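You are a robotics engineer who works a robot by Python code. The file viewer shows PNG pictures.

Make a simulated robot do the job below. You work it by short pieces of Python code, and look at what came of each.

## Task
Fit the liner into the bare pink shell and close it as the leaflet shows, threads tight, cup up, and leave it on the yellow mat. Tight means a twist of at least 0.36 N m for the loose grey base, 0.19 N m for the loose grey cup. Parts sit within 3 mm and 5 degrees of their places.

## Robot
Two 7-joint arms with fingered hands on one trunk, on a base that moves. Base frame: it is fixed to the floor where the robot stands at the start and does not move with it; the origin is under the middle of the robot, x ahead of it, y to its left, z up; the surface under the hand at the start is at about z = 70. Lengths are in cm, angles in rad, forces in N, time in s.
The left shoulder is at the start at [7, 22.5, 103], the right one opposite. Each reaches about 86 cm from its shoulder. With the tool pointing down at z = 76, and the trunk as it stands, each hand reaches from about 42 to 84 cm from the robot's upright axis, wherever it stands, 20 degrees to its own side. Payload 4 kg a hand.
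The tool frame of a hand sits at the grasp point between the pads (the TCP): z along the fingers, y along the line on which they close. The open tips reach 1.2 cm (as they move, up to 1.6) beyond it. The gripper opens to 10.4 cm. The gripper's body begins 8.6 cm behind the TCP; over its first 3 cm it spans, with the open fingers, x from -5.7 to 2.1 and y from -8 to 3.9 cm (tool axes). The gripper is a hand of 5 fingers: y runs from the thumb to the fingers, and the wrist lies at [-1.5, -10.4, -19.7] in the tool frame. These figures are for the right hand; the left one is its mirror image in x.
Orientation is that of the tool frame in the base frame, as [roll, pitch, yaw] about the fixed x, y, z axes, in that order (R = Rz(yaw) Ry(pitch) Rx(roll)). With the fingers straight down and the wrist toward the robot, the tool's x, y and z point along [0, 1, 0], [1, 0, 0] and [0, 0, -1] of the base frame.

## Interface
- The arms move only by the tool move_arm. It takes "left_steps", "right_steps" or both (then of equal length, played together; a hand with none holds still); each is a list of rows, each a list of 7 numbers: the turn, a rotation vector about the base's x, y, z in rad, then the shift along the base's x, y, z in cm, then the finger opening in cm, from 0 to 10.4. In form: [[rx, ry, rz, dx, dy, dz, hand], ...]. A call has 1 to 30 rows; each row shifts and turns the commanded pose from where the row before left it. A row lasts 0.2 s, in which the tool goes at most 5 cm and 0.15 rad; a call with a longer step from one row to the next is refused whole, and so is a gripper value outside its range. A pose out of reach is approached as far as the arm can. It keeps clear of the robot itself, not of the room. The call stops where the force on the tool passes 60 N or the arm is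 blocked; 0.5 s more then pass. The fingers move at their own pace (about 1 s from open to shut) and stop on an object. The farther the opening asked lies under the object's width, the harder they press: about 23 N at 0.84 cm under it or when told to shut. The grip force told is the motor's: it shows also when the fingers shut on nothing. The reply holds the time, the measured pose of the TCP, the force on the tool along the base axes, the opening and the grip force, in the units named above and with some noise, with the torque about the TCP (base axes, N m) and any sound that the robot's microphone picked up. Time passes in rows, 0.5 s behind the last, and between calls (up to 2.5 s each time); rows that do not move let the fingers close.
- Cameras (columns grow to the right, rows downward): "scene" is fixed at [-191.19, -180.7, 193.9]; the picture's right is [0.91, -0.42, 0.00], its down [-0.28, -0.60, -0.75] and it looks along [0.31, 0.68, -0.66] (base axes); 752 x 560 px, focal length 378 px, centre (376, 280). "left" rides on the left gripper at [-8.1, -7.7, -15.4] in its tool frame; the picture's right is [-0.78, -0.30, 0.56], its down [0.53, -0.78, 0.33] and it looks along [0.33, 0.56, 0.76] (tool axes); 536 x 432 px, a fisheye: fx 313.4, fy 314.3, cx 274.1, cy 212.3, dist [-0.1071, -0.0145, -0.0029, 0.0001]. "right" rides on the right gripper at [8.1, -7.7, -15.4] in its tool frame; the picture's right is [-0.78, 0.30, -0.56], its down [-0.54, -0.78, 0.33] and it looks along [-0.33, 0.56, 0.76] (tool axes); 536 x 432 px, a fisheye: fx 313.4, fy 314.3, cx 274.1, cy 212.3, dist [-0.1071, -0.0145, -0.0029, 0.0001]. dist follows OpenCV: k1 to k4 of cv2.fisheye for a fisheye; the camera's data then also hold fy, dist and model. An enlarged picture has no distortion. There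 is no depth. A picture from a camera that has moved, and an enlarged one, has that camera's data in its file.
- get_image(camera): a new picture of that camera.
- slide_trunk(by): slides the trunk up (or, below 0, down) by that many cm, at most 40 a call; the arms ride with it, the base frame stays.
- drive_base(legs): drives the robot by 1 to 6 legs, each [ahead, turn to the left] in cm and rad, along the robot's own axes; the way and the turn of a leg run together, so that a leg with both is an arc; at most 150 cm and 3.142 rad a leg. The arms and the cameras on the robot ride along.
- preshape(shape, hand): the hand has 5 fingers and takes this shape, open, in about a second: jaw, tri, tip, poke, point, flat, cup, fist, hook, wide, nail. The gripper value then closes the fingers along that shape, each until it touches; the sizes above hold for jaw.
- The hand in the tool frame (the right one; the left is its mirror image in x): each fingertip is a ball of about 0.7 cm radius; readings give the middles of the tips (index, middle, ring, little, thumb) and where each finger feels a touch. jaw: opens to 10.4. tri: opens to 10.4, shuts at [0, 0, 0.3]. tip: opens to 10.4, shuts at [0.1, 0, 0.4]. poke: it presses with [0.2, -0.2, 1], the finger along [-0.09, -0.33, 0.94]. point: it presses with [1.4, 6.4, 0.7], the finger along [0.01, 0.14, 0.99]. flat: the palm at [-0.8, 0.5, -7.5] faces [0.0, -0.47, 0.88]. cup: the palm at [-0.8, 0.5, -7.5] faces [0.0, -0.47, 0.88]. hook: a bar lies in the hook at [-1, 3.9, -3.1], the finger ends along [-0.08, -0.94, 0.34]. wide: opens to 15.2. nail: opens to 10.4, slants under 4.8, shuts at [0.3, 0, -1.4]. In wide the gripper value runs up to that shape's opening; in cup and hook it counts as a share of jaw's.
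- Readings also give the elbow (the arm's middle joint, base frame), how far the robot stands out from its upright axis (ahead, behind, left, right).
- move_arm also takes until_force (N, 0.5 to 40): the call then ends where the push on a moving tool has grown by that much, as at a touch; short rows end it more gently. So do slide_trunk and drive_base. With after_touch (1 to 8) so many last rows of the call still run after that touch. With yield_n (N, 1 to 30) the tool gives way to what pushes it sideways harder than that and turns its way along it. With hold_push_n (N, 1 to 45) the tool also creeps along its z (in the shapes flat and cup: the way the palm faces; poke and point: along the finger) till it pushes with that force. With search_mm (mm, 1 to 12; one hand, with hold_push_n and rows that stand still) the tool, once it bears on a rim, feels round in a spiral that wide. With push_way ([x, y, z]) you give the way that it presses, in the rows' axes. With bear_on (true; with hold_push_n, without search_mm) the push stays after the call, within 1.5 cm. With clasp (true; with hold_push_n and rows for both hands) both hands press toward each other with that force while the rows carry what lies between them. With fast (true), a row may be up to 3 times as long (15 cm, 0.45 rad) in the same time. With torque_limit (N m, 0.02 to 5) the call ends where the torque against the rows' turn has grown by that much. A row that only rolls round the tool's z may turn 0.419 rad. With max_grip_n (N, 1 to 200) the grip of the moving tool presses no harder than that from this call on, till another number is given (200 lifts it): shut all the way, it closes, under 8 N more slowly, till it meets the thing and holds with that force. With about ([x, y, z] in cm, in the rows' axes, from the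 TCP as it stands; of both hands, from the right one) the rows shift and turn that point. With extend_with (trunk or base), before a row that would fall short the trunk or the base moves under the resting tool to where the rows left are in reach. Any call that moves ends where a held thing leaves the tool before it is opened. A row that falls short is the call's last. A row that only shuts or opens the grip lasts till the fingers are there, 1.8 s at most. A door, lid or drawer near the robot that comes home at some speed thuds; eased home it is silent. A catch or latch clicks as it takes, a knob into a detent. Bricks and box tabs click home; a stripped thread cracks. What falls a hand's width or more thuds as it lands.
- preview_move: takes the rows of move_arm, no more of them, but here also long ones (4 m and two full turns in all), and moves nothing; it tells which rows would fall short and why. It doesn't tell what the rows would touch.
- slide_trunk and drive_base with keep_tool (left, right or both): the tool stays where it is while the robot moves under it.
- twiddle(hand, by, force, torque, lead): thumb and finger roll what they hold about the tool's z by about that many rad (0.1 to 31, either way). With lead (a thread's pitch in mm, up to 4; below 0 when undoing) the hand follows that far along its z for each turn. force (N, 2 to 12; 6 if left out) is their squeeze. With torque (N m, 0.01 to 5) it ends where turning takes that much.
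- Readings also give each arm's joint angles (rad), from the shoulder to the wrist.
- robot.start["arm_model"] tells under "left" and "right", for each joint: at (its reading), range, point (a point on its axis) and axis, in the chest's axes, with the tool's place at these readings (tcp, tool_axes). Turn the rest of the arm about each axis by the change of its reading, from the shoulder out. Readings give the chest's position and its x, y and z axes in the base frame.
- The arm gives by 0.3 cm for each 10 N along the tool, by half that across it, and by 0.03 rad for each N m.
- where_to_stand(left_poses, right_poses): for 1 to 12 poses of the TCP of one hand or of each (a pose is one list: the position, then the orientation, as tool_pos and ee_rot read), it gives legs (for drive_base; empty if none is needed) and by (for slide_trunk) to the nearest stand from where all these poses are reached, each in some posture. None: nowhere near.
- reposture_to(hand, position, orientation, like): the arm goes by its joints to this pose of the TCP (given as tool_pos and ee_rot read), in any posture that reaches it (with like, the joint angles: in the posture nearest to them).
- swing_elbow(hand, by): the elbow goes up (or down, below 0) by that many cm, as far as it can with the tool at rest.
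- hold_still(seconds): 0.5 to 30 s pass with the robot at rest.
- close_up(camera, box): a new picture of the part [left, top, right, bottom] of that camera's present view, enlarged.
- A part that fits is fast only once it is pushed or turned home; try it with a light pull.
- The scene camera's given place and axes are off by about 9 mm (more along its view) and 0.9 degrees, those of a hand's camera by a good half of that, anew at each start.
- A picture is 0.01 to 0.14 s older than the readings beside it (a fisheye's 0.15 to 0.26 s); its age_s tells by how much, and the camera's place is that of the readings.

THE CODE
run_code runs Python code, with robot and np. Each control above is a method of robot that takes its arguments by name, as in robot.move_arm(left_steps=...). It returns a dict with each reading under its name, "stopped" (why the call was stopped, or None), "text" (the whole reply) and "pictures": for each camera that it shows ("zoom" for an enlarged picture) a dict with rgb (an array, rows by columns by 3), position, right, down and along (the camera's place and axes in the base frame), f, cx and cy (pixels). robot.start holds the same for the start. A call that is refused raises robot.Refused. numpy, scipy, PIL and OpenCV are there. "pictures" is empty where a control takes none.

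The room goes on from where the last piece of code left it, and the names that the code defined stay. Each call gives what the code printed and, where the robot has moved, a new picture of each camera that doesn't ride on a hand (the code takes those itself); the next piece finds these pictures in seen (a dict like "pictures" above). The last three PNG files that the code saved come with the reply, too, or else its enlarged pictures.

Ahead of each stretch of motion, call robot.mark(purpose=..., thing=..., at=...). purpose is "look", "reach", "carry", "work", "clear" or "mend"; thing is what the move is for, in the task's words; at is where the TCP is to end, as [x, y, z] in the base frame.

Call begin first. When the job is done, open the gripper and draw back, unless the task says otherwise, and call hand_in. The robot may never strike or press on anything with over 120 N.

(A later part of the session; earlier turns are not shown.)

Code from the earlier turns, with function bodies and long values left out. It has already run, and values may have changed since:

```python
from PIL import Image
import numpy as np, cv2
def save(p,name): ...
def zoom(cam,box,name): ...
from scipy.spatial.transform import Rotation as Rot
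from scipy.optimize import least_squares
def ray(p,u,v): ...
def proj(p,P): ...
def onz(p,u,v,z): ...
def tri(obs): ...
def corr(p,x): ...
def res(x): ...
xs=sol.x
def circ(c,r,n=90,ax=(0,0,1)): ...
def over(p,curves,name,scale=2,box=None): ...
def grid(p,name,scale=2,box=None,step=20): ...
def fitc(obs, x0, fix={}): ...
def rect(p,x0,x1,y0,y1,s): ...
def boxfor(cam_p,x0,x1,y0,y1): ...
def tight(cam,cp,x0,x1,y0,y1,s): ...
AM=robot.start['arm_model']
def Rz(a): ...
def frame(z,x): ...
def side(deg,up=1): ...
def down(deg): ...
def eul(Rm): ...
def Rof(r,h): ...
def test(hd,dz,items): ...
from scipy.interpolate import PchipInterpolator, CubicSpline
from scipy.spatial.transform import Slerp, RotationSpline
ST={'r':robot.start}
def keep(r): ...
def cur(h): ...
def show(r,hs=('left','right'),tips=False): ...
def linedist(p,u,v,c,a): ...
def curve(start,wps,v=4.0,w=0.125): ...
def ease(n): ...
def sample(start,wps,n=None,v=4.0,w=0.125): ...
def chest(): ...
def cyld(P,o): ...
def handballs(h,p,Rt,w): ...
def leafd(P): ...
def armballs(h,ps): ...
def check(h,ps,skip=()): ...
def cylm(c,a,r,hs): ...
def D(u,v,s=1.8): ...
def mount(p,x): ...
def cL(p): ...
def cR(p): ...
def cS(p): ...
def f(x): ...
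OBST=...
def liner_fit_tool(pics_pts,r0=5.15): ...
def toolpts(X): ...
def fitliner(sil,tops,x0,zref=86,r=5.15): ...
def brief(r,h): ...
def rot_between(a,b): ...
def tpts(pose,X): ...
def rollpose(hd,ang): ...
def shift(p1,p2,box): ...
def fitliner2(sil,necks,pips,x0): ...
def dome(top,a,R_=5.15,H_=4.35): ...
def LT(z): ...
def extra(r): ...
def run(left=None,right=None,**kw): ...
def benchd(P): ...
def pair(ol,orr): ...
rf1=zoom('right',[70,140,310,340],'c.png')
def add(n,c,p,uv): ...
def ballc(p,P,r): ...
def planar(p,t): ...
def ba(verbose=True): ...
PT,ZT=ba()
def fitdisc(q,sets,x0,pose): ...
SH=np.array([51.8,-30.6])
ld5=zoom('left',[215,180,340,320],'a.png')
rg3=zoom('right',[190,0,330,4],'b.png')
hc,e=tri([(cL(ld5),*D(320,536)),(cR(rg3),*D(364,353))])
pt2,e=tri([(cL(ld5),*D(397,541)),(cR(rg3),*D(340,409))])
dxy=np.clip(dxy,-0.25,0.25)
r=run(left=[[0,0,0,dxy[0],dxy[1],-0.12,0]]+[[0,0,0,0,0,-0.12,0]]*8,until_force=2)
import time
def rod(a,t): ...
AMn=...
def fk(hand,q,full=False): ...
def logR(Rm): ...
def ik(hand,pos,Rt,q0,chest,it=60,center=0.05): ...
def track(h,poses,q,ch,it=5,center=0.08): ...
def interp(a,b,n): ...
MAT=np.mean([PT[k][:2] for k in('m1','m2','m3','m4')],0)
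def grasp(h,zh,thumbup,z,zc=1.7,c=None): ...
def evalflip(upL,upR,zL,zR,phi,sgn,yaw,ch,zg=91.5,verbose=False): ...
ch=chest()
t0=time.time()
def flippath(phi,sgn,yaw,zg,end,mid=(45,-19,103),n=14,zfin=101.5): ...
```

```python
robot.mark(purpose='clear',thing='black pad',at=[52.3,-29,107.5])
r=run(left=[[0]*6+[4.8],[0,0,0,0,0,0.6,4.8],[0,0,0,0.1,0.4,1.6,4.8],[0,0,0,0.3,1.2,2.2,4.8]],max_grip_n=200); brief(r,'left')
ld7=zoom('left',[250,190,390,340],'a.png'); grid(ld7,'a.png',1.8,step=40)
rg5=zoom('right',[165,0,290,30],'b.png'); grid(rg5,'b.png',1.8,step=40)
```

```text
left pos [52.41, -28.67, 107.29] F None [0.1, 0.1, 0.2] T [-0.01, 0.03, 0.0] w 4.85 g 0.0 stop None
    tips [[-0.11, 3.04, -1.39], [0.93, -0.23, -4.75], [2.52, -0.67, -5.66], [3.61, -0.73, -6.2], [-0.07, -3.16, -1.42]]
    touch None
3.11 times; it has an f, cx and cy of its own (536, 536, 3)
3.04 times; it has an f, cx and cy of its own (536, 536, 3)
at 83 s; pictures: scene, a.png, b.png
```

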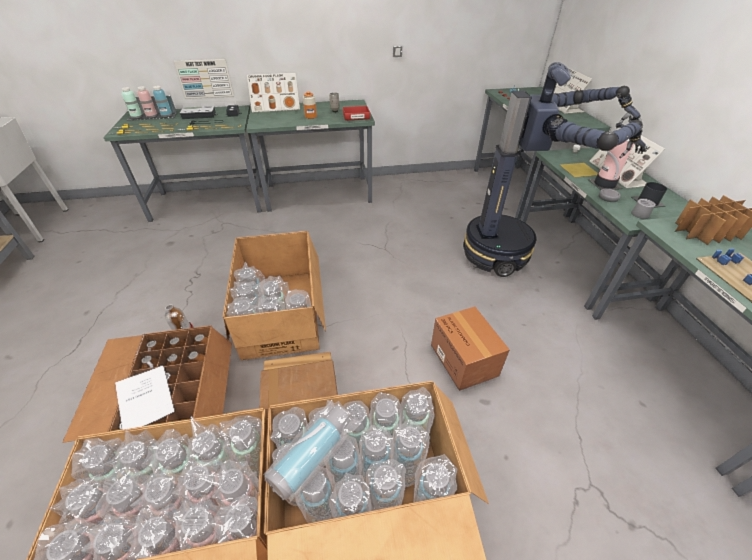

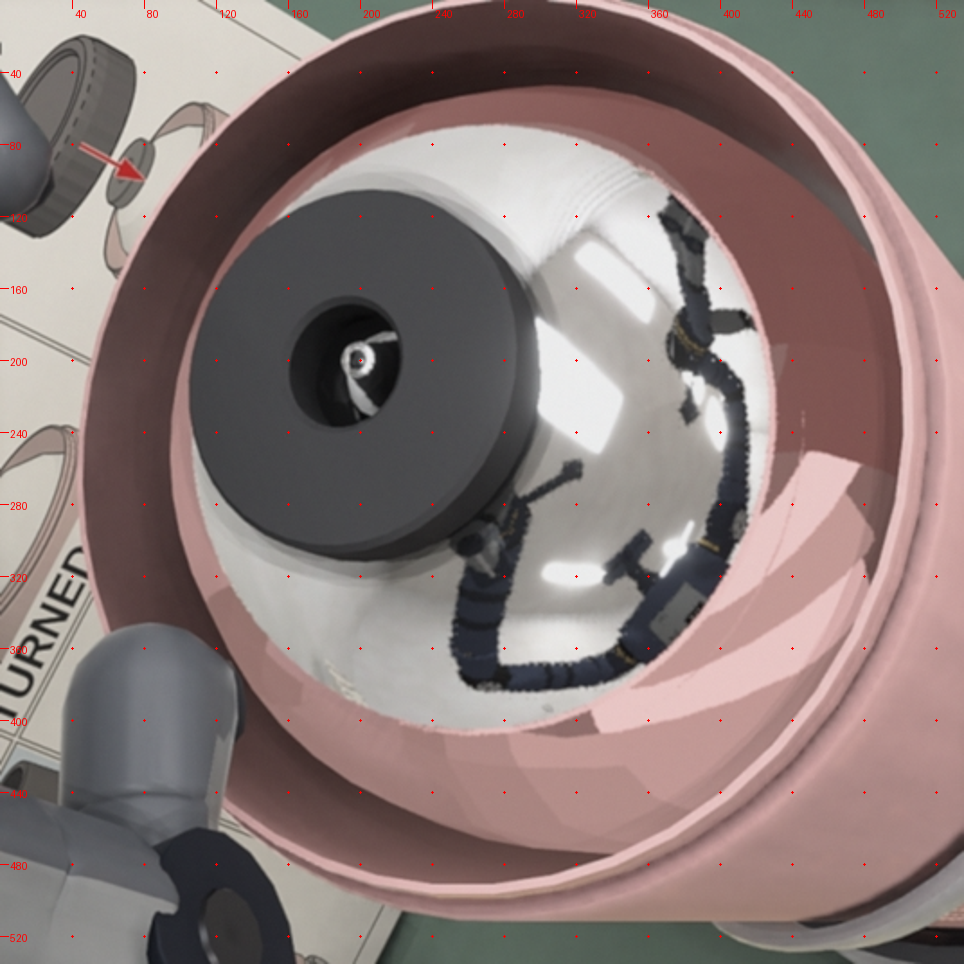

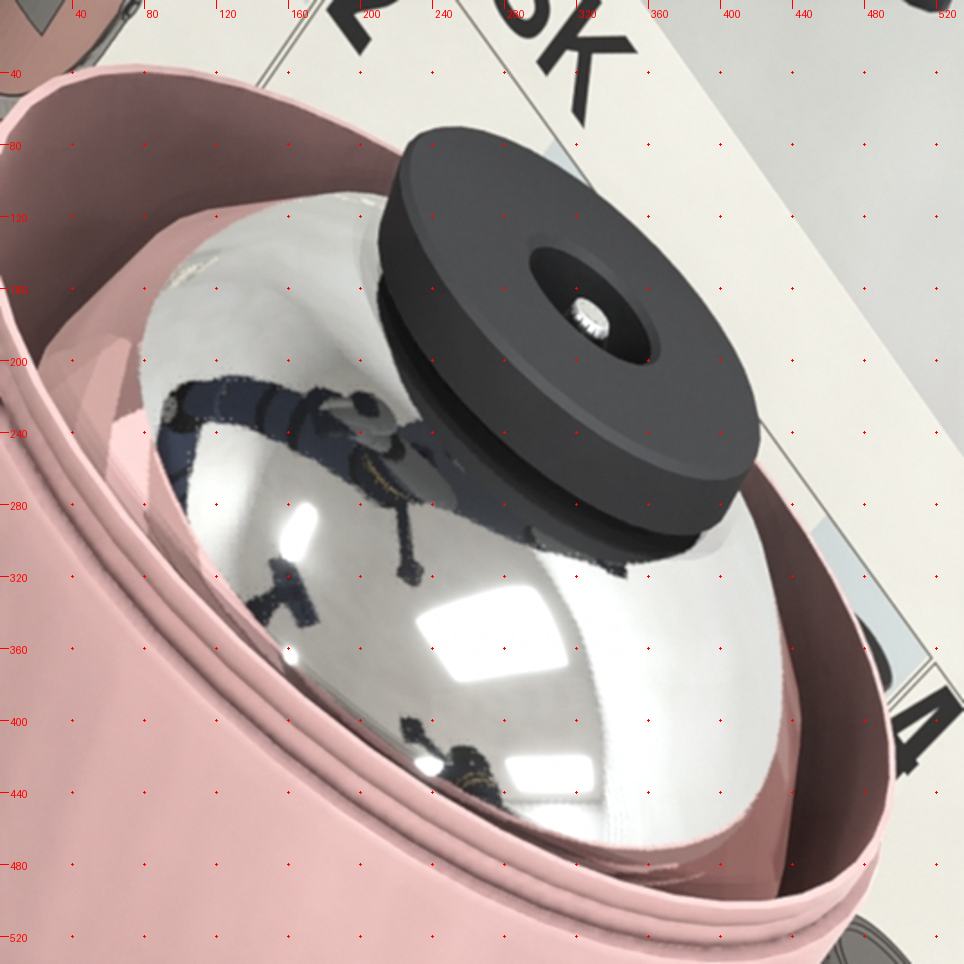

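```python
def fit3(obs,x0):
    def f(x):
        n=np.array([x[3],x[4],1]); n/=np.linalg.norm(n); o=[]
        for p,u,v in obs:
            oo,d=ray(p,u,v); C=circ(x[:3],x[5],720,ax=n); o.append(np.min(np.linalg.norm(np.cross(C-oo,d),axis=1))*np.sign(np.linalg.norm(oo+d*((x[:3]-oo)@n)/(d@n)-x[:3])-x[5]))
        return o
    def g(x):
        n=np.array([x[3],x[4],1]); n/=np.linalg.norm(n); o=[]
        for p,u,v in obs:
            oo,d=ray(p,u,v); P=oo+d*((x[:3]-oo)@n)/(d@n); e=P-x[:3]; rr=np.linalg.norm(e); t=np.cross(n,e/rr); m=np.cross(t,d); m/=np.linalg.norm(m)
            o.append((rr-x[5])*abs(m@e/rr))
        return o
    s=least_squares(g,x0); print(np.round(s.x,3).tolist(),'res',np.abs(s.fun).max().round(3)); return s.x
xr=fit3([(cL(ld7),*D(u,v)) for u,v in[(82,480),(105,290),(230,120),(400,25),(620,8),(780,100),(880,250),(910,420),(870,600),(730,780),(470,890),(300,852)]]+[(cR(rg5),*D(u,v)) for u,v in[(10,125),(130,68),(300,108),(20,345),(150,555),(350,735),(560,865),(740,905),(860,850),(892,745),(840,590),(770,480)]],[52,-30.6,102.3,0,0,5.7])
xpad=fit3([(cL(ld7),*D(u,v)) for u,v in[(191,385),(225,275),(370,191),(470,230),(512,320),(500,420),(420,520),(330,545),(230,485)]]+[(cR(rg5),*D(u,v)) for u,v in[(410,160),(455,128),(600,195),(720,330),(758,430),(700,470),(560,395),(450,280)]],[51.8,-30.6,104.4,0,0,2.12])
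SH=xr[:2].copy(); ZRIM=xr[2]; OBST['shell']=(SH,6.2,69,102.4); OBST['pad']=(SH,2.2,100,104.6); OBST['holder']=(SH,7,69,77.3); OBST['base']=(PT['base'][:2],6.15,69,73.4)
pl,Rl,wl=cur('left'); pr,Rr_,wr=cur('right')
GL=grasp('left',-110,1,86.5,zc=1.6); PRE_L=GL[0]-GL[1][:,2]*8.5
sl=Slerp([0,1],Rot.from_matrix([Rl,GL[1]]))
lrows,lps=sample((pl,Rl,wl),[([53.5,-18,106.5],sl(0.25).as_matrix(),4.8),([54.8,-15.5,96],sl(0.7).as_matrix(),4.8),(PRE_L,GL[1],4.8)],v=3.5)
RB=down(15); BO=np.array([-0.55,-0.25,0])
HB2=np.array([*PT['base'][:2],75.0])-RB@BO
rrows,rps=sample((pr,Rr_,wr),[(HB2,RB,14.6)],n=len(lrows))
ol=check('left',[(a,b,10) for a,b,c in lps]+[(PRE_L,GL[1],15.2)]); orr=check('right',rps); print(pair(ol,orr))
print(robot.preview_move(left_steps=lrows,right_steps=rrows)['text'])
```

```text
[51.828, -30.455, 102.023, 0.001, -0.002, 5.702] res 0.157
[51.945, -30.475, 104.288, -0.004, 0.007, 2.146] res 0.109
left 15 rows; clear {'shell': (3.9, 1, 4), 'holder': (7.1, 14, 4), 'pad': (2.5, 1, 3), 'leaflet': (6.0, 15, 7), 'lbench': (7.7, 11, 14), 'table': (9.3, 15, 16)} maxerr [0. 0.] q end [ 0.33  0.27 -0.41  1.47  1.76 -0.54  0.21] elb [29.04 21.41 83.45]
right 14 rows; clear {'shell': (4.3, 14, 6), 'lholder': (9.3, 12, 7), 'base': (1.4, 14, 0), 'holder': (3.8, 14, 6), 'table': (4.1, 14, 0)} maxerr [0. 0.] q end [ 0.84  1.09 -1.2   1.78  1.16 -0.7   0.05] elb [ -0.05 -54.7  102.28]
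[12.1, 14.4, 18.5, 22.1, 24.3, 25.5, 26.3, 26.7, 27.0, 27.1, 26.9, 25.9, 24.0, 22.2, 21.2]
every row is in reach
left fingertips at the last pose, as now bent (base frame): [[58.9, -21.0, 86.6], [56.8, -16.7, 85.6], [56.8, -15.8, 84.0], [56.9, -15.2, 82.9], [53.0, -18.8, 86.6]]
right fingertips at the last pose, as now bent (base frame): [[46.6, -41.0, 76.2], [47.1, -42.7, 76.0], [47.6, -44.3, 76.4], [47.4, -46.0, 78.4], [31.4, -45.7, 76.2]]
at 83 s; pictures: scene
```

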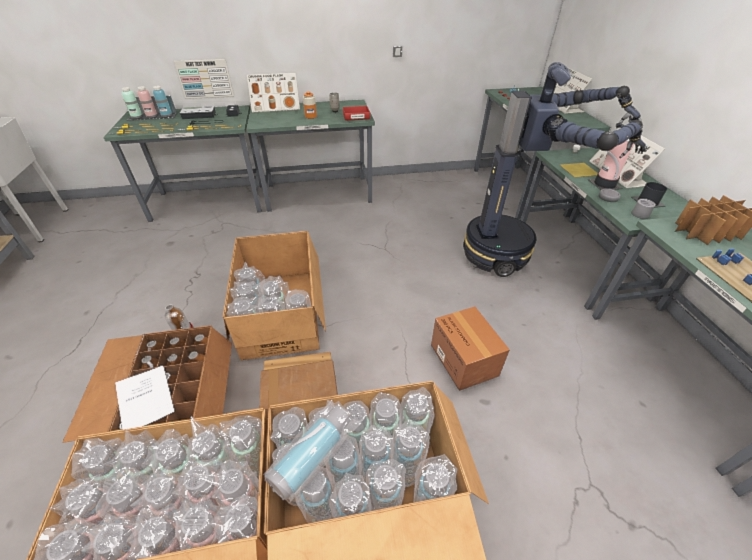

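```python
robot.mark(purpose='reach',thing='grey base',at=[float(HB2[0]),float(HB2[1]),71.0])
r=run(left=lrows,right=rrows); show(r)
r=keep(robot.preshape(shape='wide',hand='left')); extra(r)
rh1=zoom('right',[150,130,370,420],'a.png'); q=cR(rh1); pose=cur('right')[:2]; tips=tpts(pose,r['right_fingertips'])
over(q,[circ(PT['base'],5.55),circ(PT['base'],4.6),circ([*PT['base'][:2],70],6.1),ballc(q,tips[0],.7),ballc(q,tips[4],.7)],'a.png',1.8)
le1=zoom('left',[230,60,500,400],'b.png')
over(cL(le1),[circ([*SH,z],6.1) for z in(80,86.5,92.5)],'b.png',1.8)
```

```text
t 86.3 stopped None
left pos [55.49, -21.29, 86.47] rot [2.325, 1.567, 0.405] F [-1.1, -0.2, -0.2] T [-0.01, 0.01, -0.02] w 4.85 g 0.1
   q [0.407, 0.389, -0.59, 1.485, 1.953, -0.405, 0.162] elb [31.86, 24.01, 84.87]
right pos [39.15, -43.59, 75.01] rot [3.14, 0.004, 1.829] F [-1.1, -0.7, -0.1] T [0.02, -0.03, 0.02] w 14.51 g 0.0
   q [1.59, 1.047, -2.178, 1.785, 1.189, -0.363, 0.347] elb [4.83, -55.69, 111.91]
   left joints allow a turn about the tool's z of [1.396, -0.175]
   right joints allow a turn about the tool's z of [0.0, 0.0]
1.37 times; it has an f, cx and cy of its own (536, 536, 3)
0.80 times; it has an f, cx and cy of its own (536, 536, 3)
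at 87 s; pictures: scene, a.png, b.png
```

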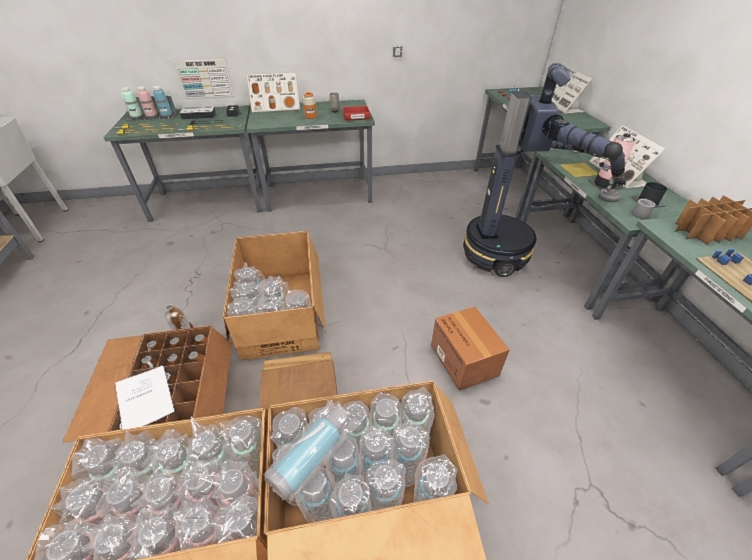

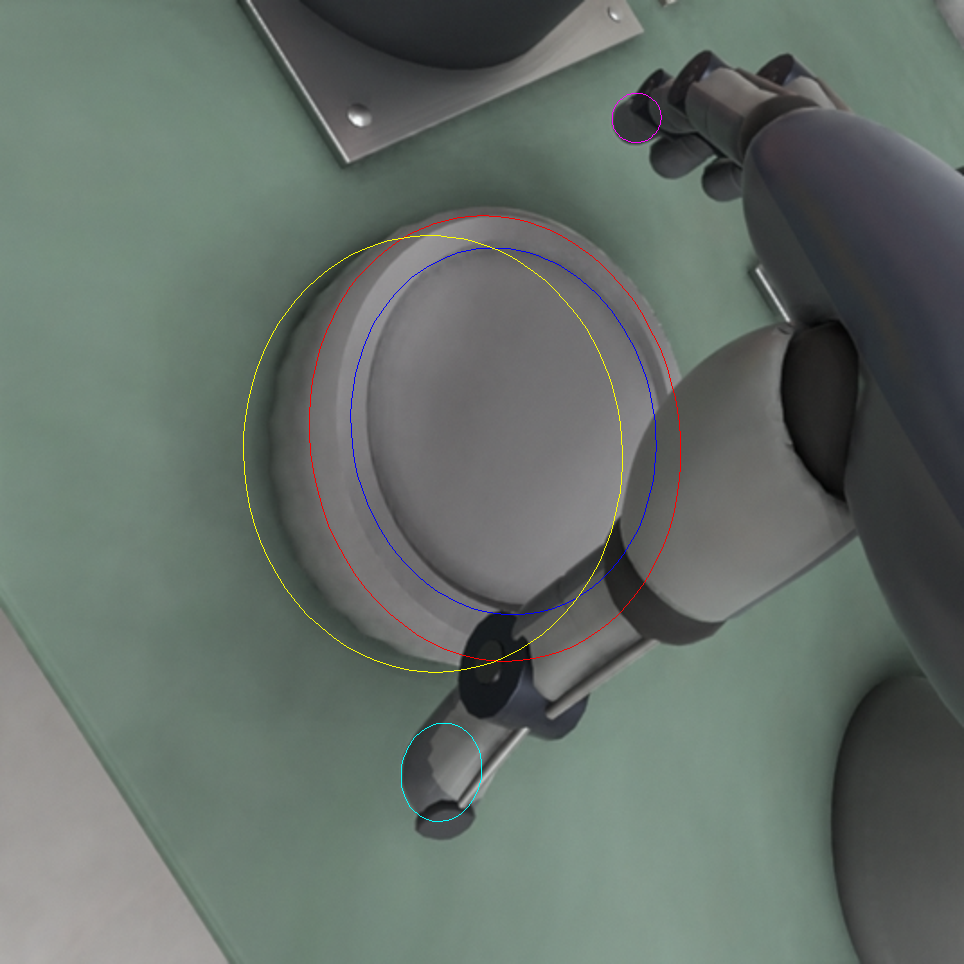

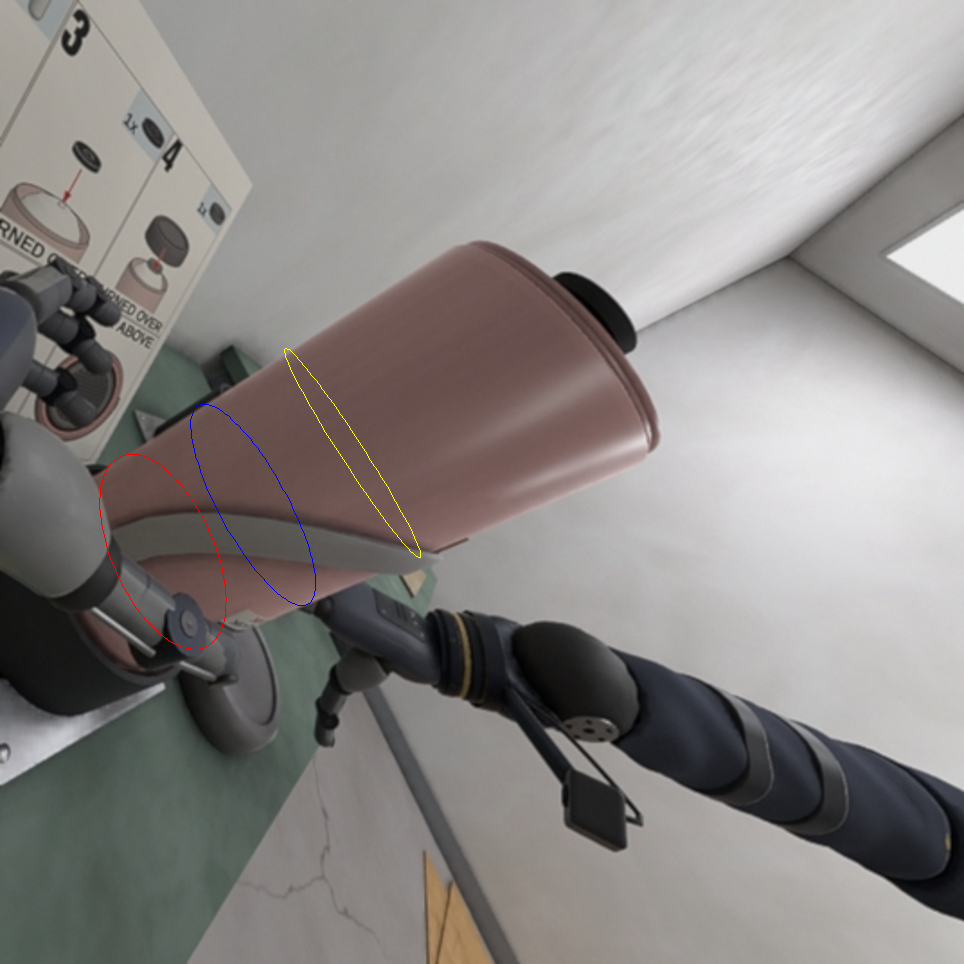

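```python
xb=fit3([(cR(rh1),*D(u,v)) for u,v in[(368,400),(395,302),(450,257),(380,490),(440,575),(515,607)]]+[(cR(rf1),*D(u,v)) for u,v in[(397,600),(430,515),(520,479),(600,515),(624,585),(590,670),(505,706),(425,675)]],[38.9,-44.3,73.4,0,0,4.6])
le2=zoom('left',[290,335,365,400],'b.png')
over(cL(le2),[circ(xb[:3],xb[5]),circ(xb[:3],5.3),circ(xb[:3]-[0,0,1],6.05),circ([*xb[:2],70],6.05)],'b.png',1.8)
over(cR(rh1),[circ(xb[:3],xb[5]),circ(xb[:3],5.3),circ(xb[:3]-[0,0,1],6.05),circ([*xb[:2],70],6.05)],'a.png',3,box=[130,100,400,390])
b=tight('left',robot.get_image(camera='left')['pictures']['left'],32,40,6,16,80); Image.fromarray(b).save('c.png')
```

```text
[38.67, -44.103, 75.156, -0.054, 0.069, 4.499] res 0.14
4.98 times; it has an f, cx and cy of its own (536, 536, 3)
[225, 85, 303, 183] 1531.9
at 87 s; pictures: b.png, a.png, c.png
```

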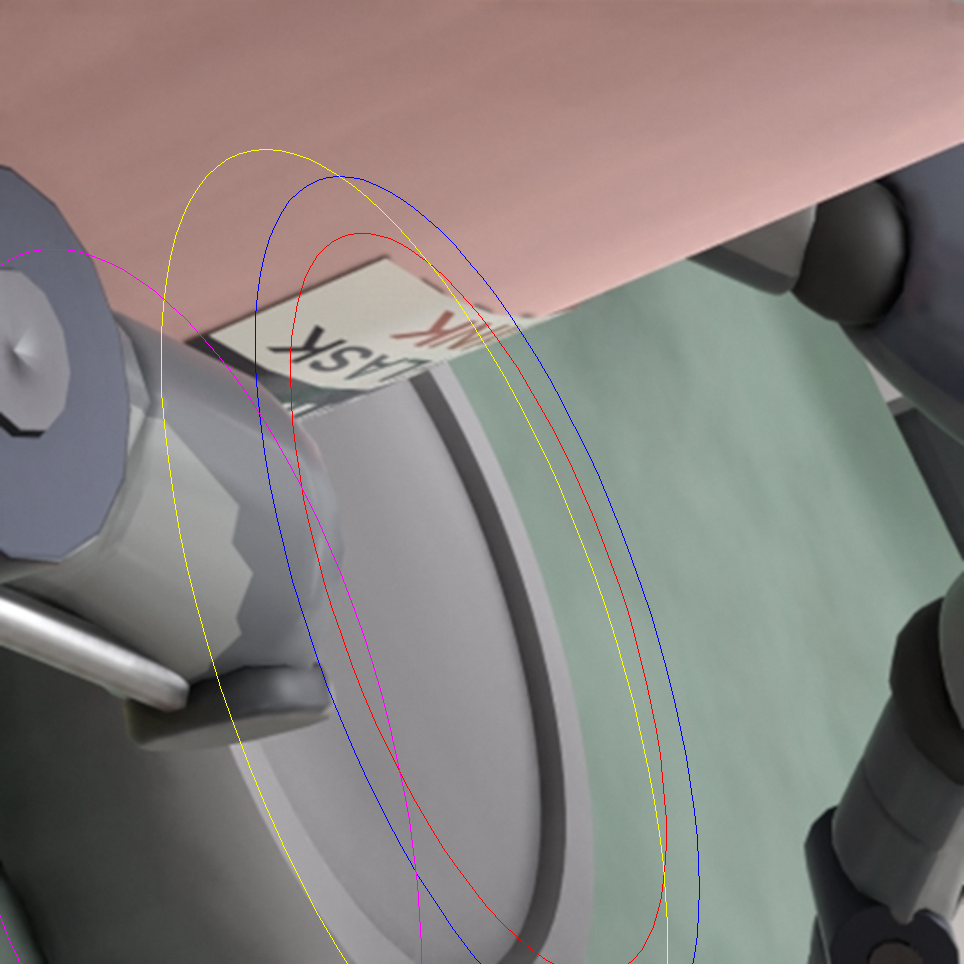

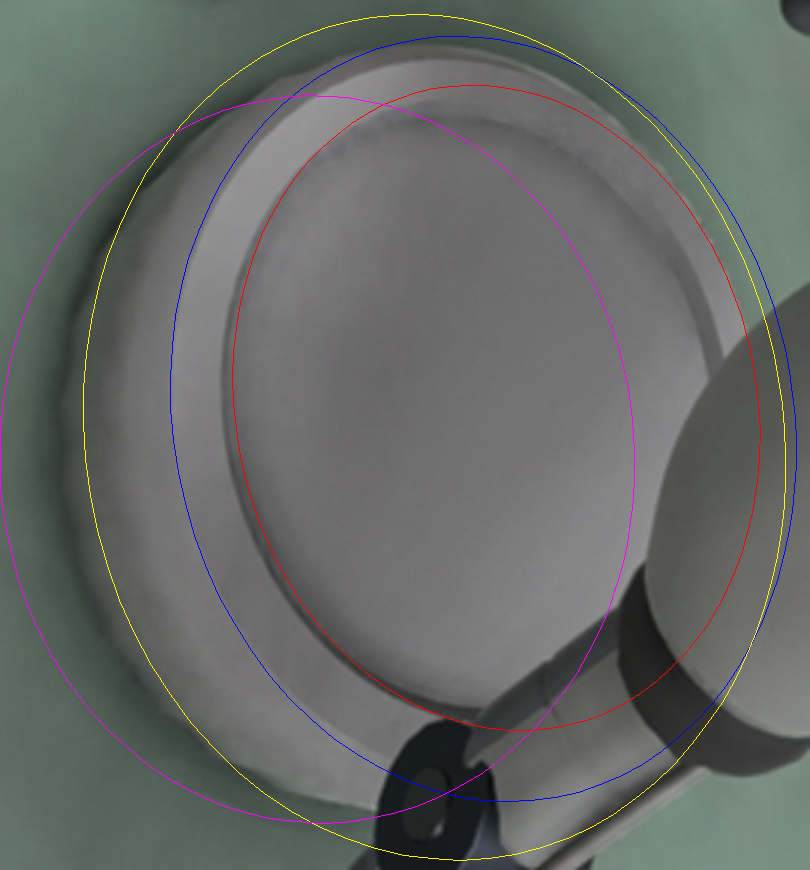

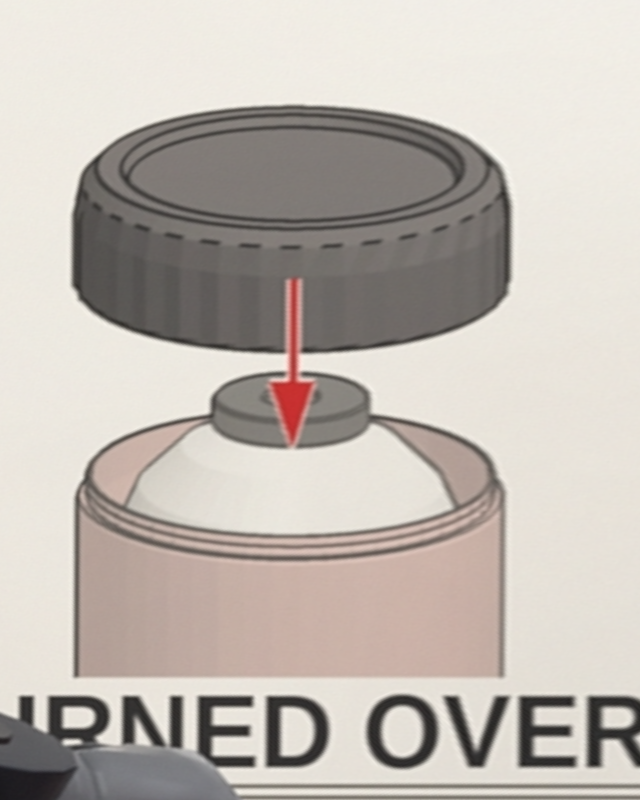

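```python
ob=[(cR(rh1),*D(u,v)) for u,v in[(368,400),(395,302),(450,257),(380,490),(440,575),(515,607)]]+[(cR(rf1),*D(u,v)) for u,v in[(397,600),(430,515),(520,479),(600,515),(624,585),(590,670),(505,706),(425,675)]]+[(cL(le2),*D(u,v)) for u,v in[(432,375),(500,505),(548,680),(567,830),(545,950),(275,760),(340,890)]]
xb,e=fitc(ob,[38.9,-44.3,73.4,4.6]); print(xb,e)
over(cR(rh1),[circ(xb[:3],xb[3]),circ(xb[:3],5.3),circ(xb[:3]-[0,0,1],6.1),circ([*xb[:2],70],6.1)],'a.png',3,box=[130,100,400,390])
```

```text
[ 39.11 -44.4   73.59   4.7 ] [-0.19 -0.07 -0.14 -0.15 -0.14 -0.14  0.06  0.11  0.01  0.03 -0.05  0.06
  0.08  0.15 -0.04  0.1  -0.06  0.05  0.12 -0.01  0.23]
at 87 s; pictures: a.png
```

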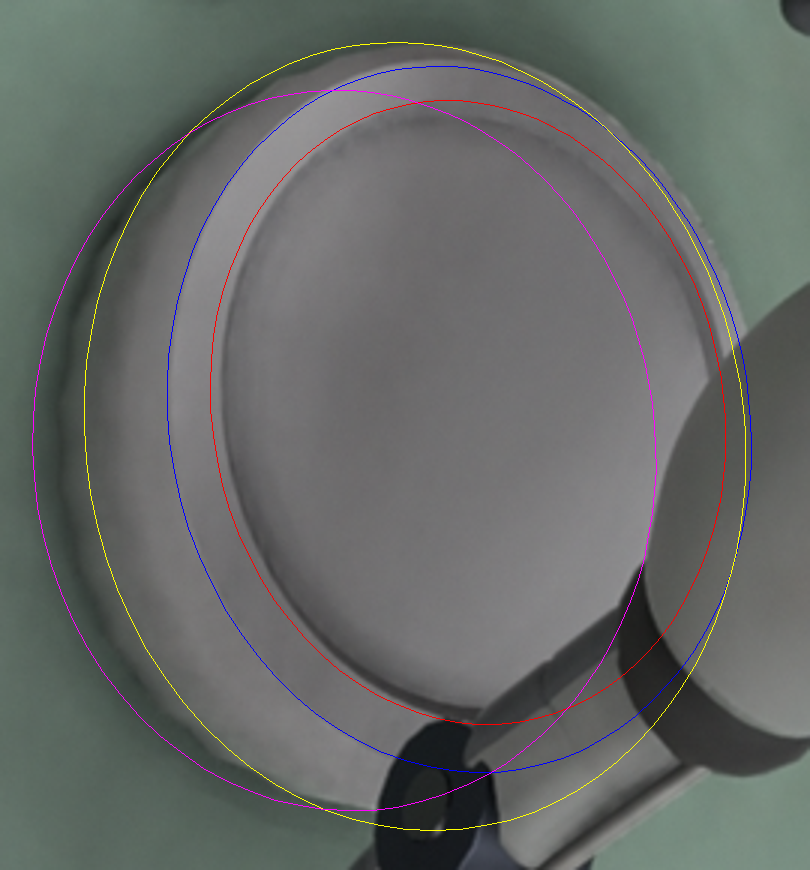

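```python
BC=np.array([39.15,-44.55]); PBg=np.array([*BC,71.9])-RB@BO
GL=grasp('left',-110,1,86.5,zc=1.5)
lrows,lps=sample(cur('left'),[(GL[0]-GL[1][:,2]*3,GL[1],14.4),(GL[0],GL[1],14.0)],n=6)
rrows,rps=sample(cur('right'),[(PBg+[0,0,1.5],RB,14.4),(PBg,RB,14.0)],n=6)
r=run(left=lrows,right=rrows); brief(r,'left'); brief(r,'right')
if not r['stopped'] and np.linalg.norm(r['left_wrist_force'])<3 and np.linalg.norm(r['right_wrist_force'])<3:
    r=run(left=[[0]*7]*3,right=[[0]*7]*3,max_grip_n=12); brief(r,'left'); brief(r,'right')
rh2=zoom('right',[150,130,370,420],'a.png'); pose_rh2=cur('right')[:2]
le3=zoom('left',[230,60,500,400],'b.png')
over(cL(le3),[circ([*SH,z],6.05) for z in(80,86.5,92.5,101.4)],'b.png',1.8)
```

```text
left pos [52.75, -29.18, 86.56] F None [0.5, 0.5, -0.2] T [0.02, 0.03, 0.01] w 14.12 g 0.0 stop None
    tips [[-0.59, 7.44, -0.8], [1.1, 7.76, -0.94], [2.7, 7.63, -1.28], [4.4, 7.28, -3.12], [0.0, -7.46, -0.79]]
    touch None
right pos [39.24, -44.0, 71.96] F None [-0.9, 0.7, -0.4] T [-0.01, 0.0, 0.0] w 14.05 g 0.1 stop None
    tips [[0.55, 7.52, -0.96], [-1.1, 7.68, -0.91], [-2.77, 7.82, -1.21], [-4.43, 7.33, -3.38], [0.02, -7.66, -0.94]]
    touch None
left pos [52.47, -28.98, 86.46] F [0.38, 0.29, 0.15] [-0.1, 1.3, -1.0] T [0.0, -0.08, -0.06] w 10.74 g 12.1 stop None
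    tips [[-0.65, 5.89, 0.27], [1.08, 5.88, 0.38], [2.82, 5.78, 0.01], [4.32, 5.28, -1.66], [-0.04, -6.4, 0.01]]
    touch [[-0.63, 5.43, 0.41], [1.06, 5.57, 0.61], [2.84, 5.32, 0.21], None, [0.0, -5.88, -0.4]]
right pos [39.34, -43.98, 72.02] F [-0.11, -0.17, 1.47] [0.8, -0.2, 2.5] T [-0.04, 0.24, 0.0] w 11.52 g 11.5 stop None
    tips [[0.61, 6.5, -0.05], [-1.14, 6.54, 0.08], [-2.74, 6.22, -0.14], [-4.29, 5.64, -1.86], [0.08, -6.52, -0.24]]
    touch [[0.58, 5.87, -0.88], [-0.95, 6.01, 0.04], [-2.6, 5.62, -0.22], None, [0.1, -6.01, -0.82]]
1.37 times; it has an f, cx and cy of its own (536, 536, 3)
0.80 times; it has an f, cx and cy of its own (536, 536, 3)
at 91 s; pictures: scene, a.png, b.png
```

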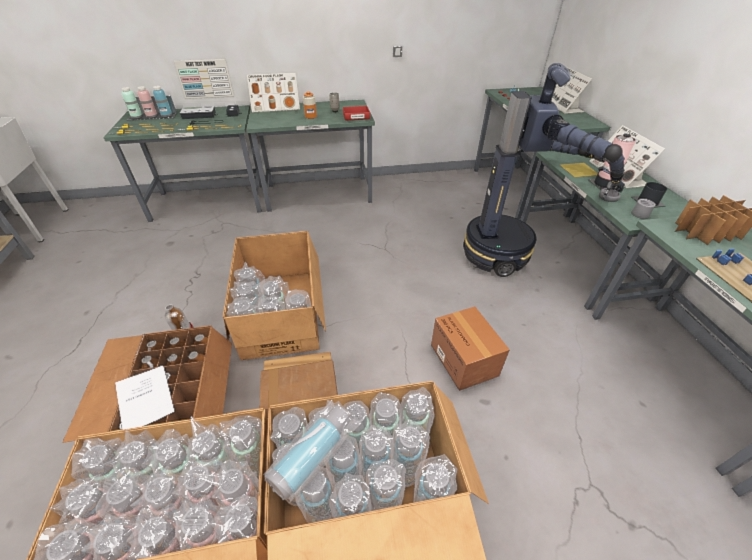

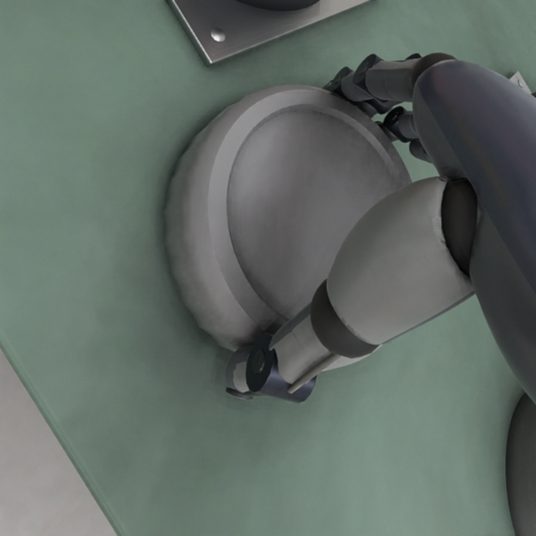

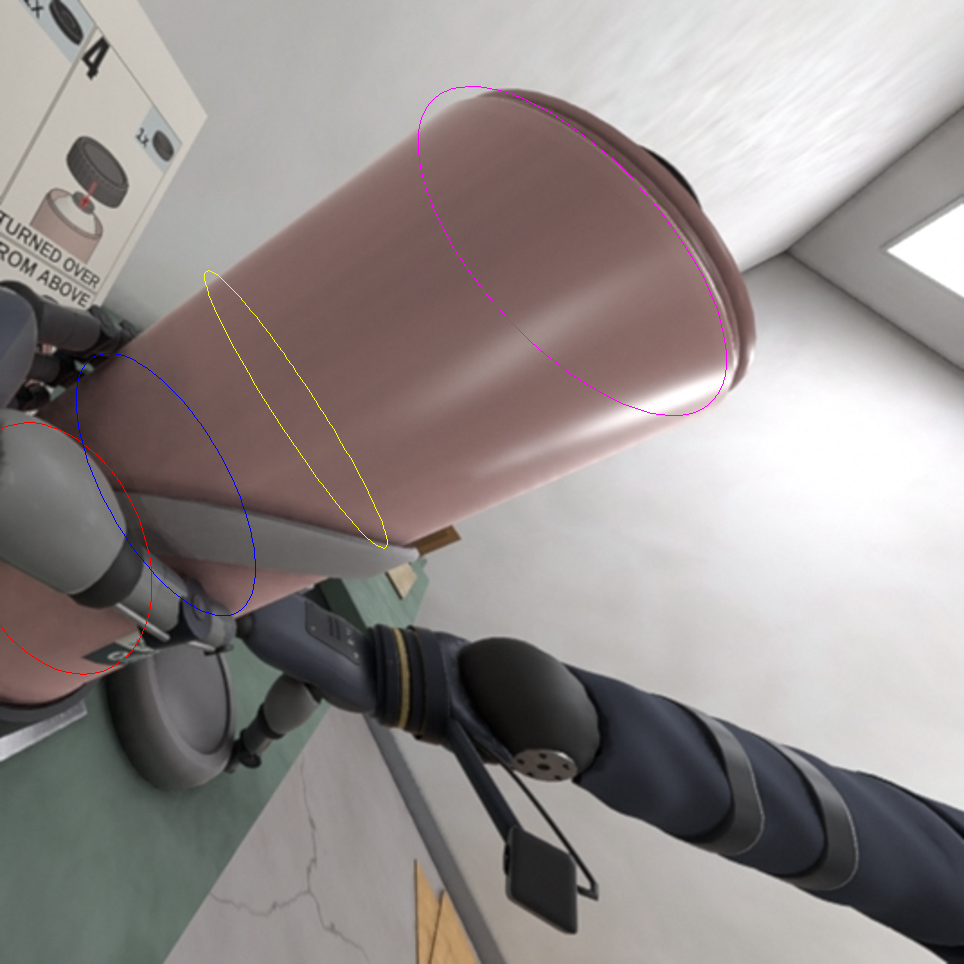

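```python
robot.mark(purpose='carry',thing='grey base',at=[51.8,-30.5,103.8])
r=run(right=[[0,0,0,0,0,0.5,0],[0,0,0,0,0,1.0,0],[0,0,0,0,0,1.2,0],[0,0,0,0,0,0.8,0]]); brief(r,'right')
rh3=zoom('right',[150,130,370,420],'a.png'); pose_rh3=cur('right')[:2]
Image.fromarray(np.hstack([rh2['rgb'],rh3['rgb']]).astype(np.uint8)).save('a.png')
print(shift(rh2,rh3,(150,80,400,300)))
le4=zoom('left',[290,320,370,400],'b.png')
```

```text
right pos [39.22, -43.95, 75.18] F None [-0.7, 0.8, 0.2] T [-0.01, 0.0, 0.03] w 11.64 g 11.6 stop None
    tips [[0.61, 6.38, -0.05], [-0.94, 6.39, 0.13], [-2.65, 6.12, -0.03], [-4.29, 5.64, -1.86], [-0.08, -6.66, -0.26]]
    touch [[0.65, 5.79, -0.91], [-1.04, 5.89, 0.14], [-2.63, 5.76, -0.15], None, [-0.08, -6.06, -0.99]]
1.37 times; it has an f, cx and cy of its own (536, 536, 3)
((-0.3307751127420602, 1.3254928310816751), 0.6315486393229167)
4.20 times; it has an f, cx and cy of its own (536, 536, 3)
at 92 s; pictures: scene, a.png, b.png
```

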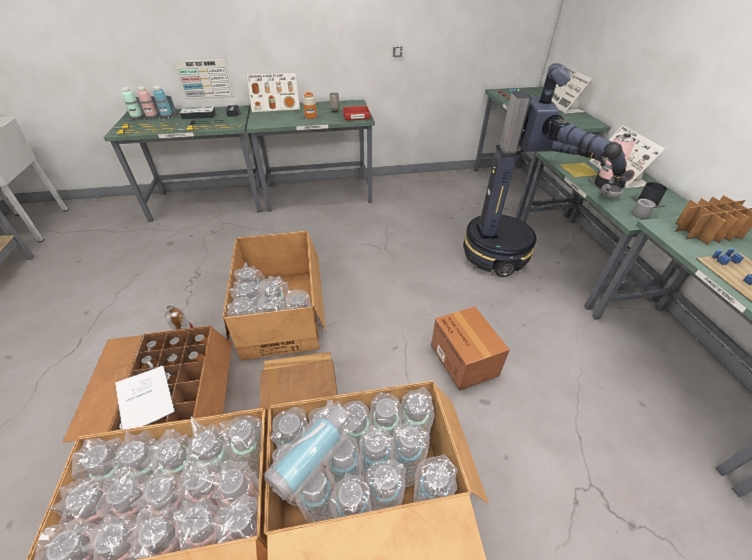

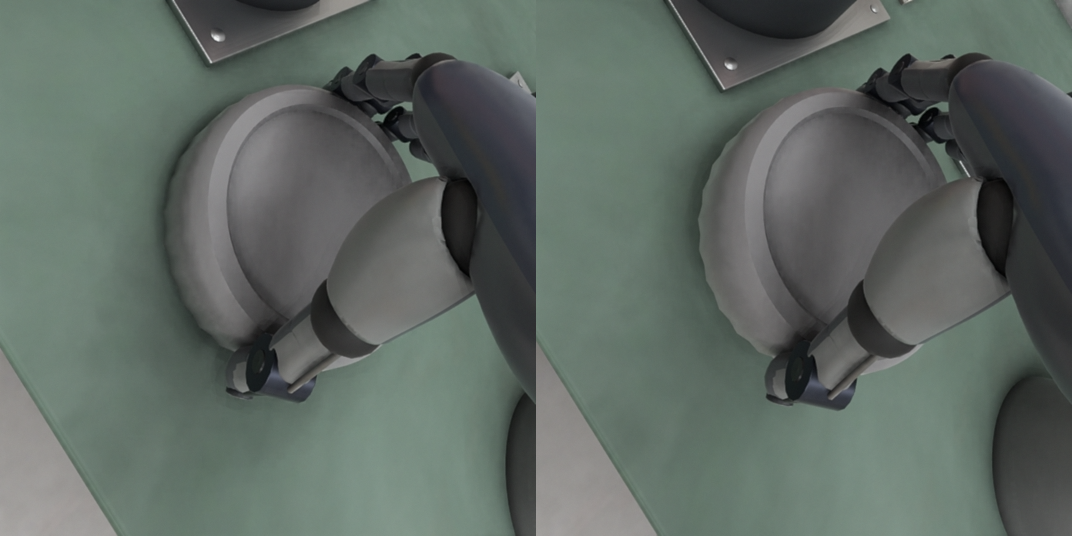

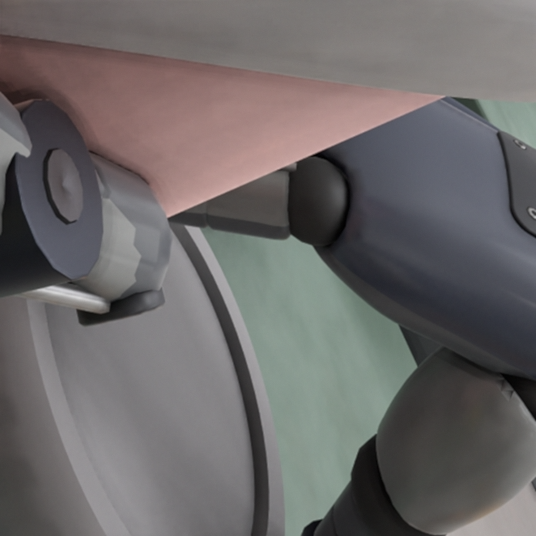

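```python
# base centre (top ring) in the tool frame
xb2,e=fitc([(cR(rh2),u,v) for u,v in[(228,195),(240,145),(270,113),(310,105),(360,120),(395,165),(240,255),(272,305)]],[39.1,-44.4,73.55,4.6],{2:73.55}); print(xb2,e)
BOF=pose_rh2[1].T@(xb2[:3]-pose_rh2[0]); print(BOF)
BO=np.array([BOF[0],BOF[1]-0.08,0])
def RT(c,z,hd): Rm=down(hd); return np.array([c[0],c[1],z])-Rm@BO,Rm
p,Rt,w=cur('right')
HD0=65
wps=[([39,-44.5,92],down(28),0),([40.5,-42.5,105],down(45),0),([47,-35,109.5],down(58),0),(*RT(SH,108.3,HD0),0),(*RT(SH,105.6,HD0),0)]
rows,ps=sample((p,Rt,0),wps,v=3.6); check('right',[(a,b,12) for a,b,c in ps],skip=('base',))
print([round(float(min(cyld(circ(a+b@BO-[0,0,1.9],6.2),OBST[k]).min() for k in('shell','pad'))),1) for a,b,c in ps])
def longrows(seq,w=0): return [[*Rot.from_matrix(b[1]@a[1].T).as_rotvec(),*(np.array(b[0])-a[0]),w] for a,b in zip(seq[:-1],seq[1:])]
seq=[(p,Rt)]+[(np.array(x[0],float),x[1]) for x in wps]+[RT(SH,103.8,h) for h in range(HD0,-116,-15)]
print(robot.preview_move(right_steps=longrows(seq))['text'])
```

```text
[ 39.64 -44.29  73.55   4.71] [ 0.02  0.05  0.01 -0.11  0.09 -0.03 -0.04  0.01]
[-0.36  0.2  -1.53]
right 16 rows; clear {'shell': (2.3, 16, 3), 'lholder': (9.7, 1, 7), 'holder': (4.8, 0, 6), 'pad': (3.7, 16, 3), 'table': (4.3, 0, 4)} maxerr [0. 0.] q end [ 1.59  0.51 -1.18  1.23  1.9  -1.49 -0.74] elb [ 20.46 -47.87 113.89]
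[6.2, 6.3, 6.5, 6.6, 6.6, 6.6, 6.6, 6.2, 5.5, 4.5, 3.5, 3.7, 2.8, 2.9, 4.1, 3.0, 1.3]
every row is in reach
right fingertips at the last pose, as now bent (base frame): [[50.0, -36.6, 104.0], [48.6, -35.9, 103.8], [47.2, -34.9, 104.0], [45.9, -33.9, 105.9], [55.0, -24.5, 104.3]]
at 92 s; pictures: scene
```

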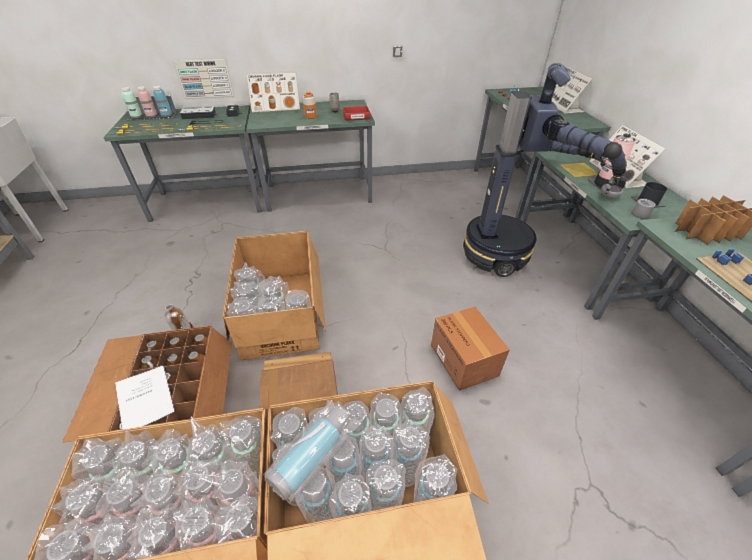

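```python
BO=np.array([-0.55,-0.05,0]); HD0=75
wps=[([39,-44.5,92],down(32),0),([40.5,-42.5,105],down(52),0),([47,-35,109.5],down(67),0),(*RT(SH,108.3,HD0),0),(*RT(SH,105.5,HD0),0)]
rows,ps=sample((p,Rt,0),wps,v=3.6)
seq=[(p,Rt)]+[(np.array(x[0],float),x[1]) for x in wps]+[RT(SH,103.8,h) for h in range(HD0,-121,-15)]
t=robot.preview_move(right_steps=longrows(seq))['text']; print(t)
if 'every row' in t:
    r=run(right=rows); brief(r,'right'); brief(r,'left'); show(r,['right'])
    ri1=zoom('right',[110,150,370,420],'a.png'); pose_ri1=cur('right')[:2]; grid(ri1,'a.png',1.8,step=40)
    lf1=zoom('left',[395,25,530,300],'b.png'); grid(lf1,'b.png',1.8,step=40)
    s15=corr(zoom('scene',[605,115,650,152],'c.png'),xs); grid(s15,'c.png',1.4,step=40)
```

```text
every row is in reach
right fingertips at the last pose, as now bent (base frame): [[49.6, -36.7, 104.0], [48.2, -35.9, 103.8], [46.9, -34.8, 104.0], [45.7, -33.6, 105.9], [55.6, -25.0, 104.3]]
right pos [51.31, -30.42, 105.62] F None [0.4, 0.0, -0.4] T [0.0, -0.03, 0.03] w 11.48 g 11.6 stop None
    tips [[0.61, 6.38, -0.05], [-1.15, 6.29, 0.18], [-2.68, 6.0, -0.05], [-4.29, 5.64, -1.86], [0.13, -6.67, -0.18]]
    touch [[0.51, 5.78, -0.77], [-1.02, 5.78, 0.22], [-2.73, 5.57, 0.0], None, [0.02, -6.16, -0.84]]
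left pos [52.74, -29.0, 86.55] F None [0.4, 0.3, 0.1] T [-0.04, -0.09, 0.04] w 10.76 g 12.6 stop None
    tips [[-0.6, 5.8, 0.27], [1.09, 5.82, 0.36], [2.82, 5.7, -0.04], [4.3, 5.96, -2.07], [0.01, -6.43, -0.01]]
    touch [[-0.58, 5.39, 0.38], [1.06, 5.41, 0.54], [2.8, 5.29, 0.21], None, [0.01, -5.77, -0.36]]
t 96.1 stopped None
right pos [51.31, -30.42, 105.62] rot [-3.141, 0.002, 2.872] F [0.4, 0.0, -0.4] T [0.0, -0.03, 0.03] w 11.48 g 11.6
   q [1.854, 0.501, -1.679, 1.145, 2.337, -1.365, -1.056] elb [19.81, -47.1, 121.32]
   left_touch [[-0.58, 5.39, 0.38], [1.06, 5.41, 0.54], [2.8, 5.29, 0.21], None, [0.01, -5.77, -0.36]]
   right_touch [[0.51, 5.78, -0.77], [-1.02, 5.78, 0.22], [-2.73, 5.57, 0.0], None, [0.02, -6.16, -0.84]]
   right joints allow a turn about the tool's z of [3.665, -0.873]
1.29 times; it has an f, cx and cy of its own (536, 536, 3)
0.65 times; it has an f, cx and cy of its own (536, 536, 3)
15.14 times; it has an f, cx and cy of its own (560, 752, 3)
at 96 s; pictures: scene, a.png, b.png, c.png
```

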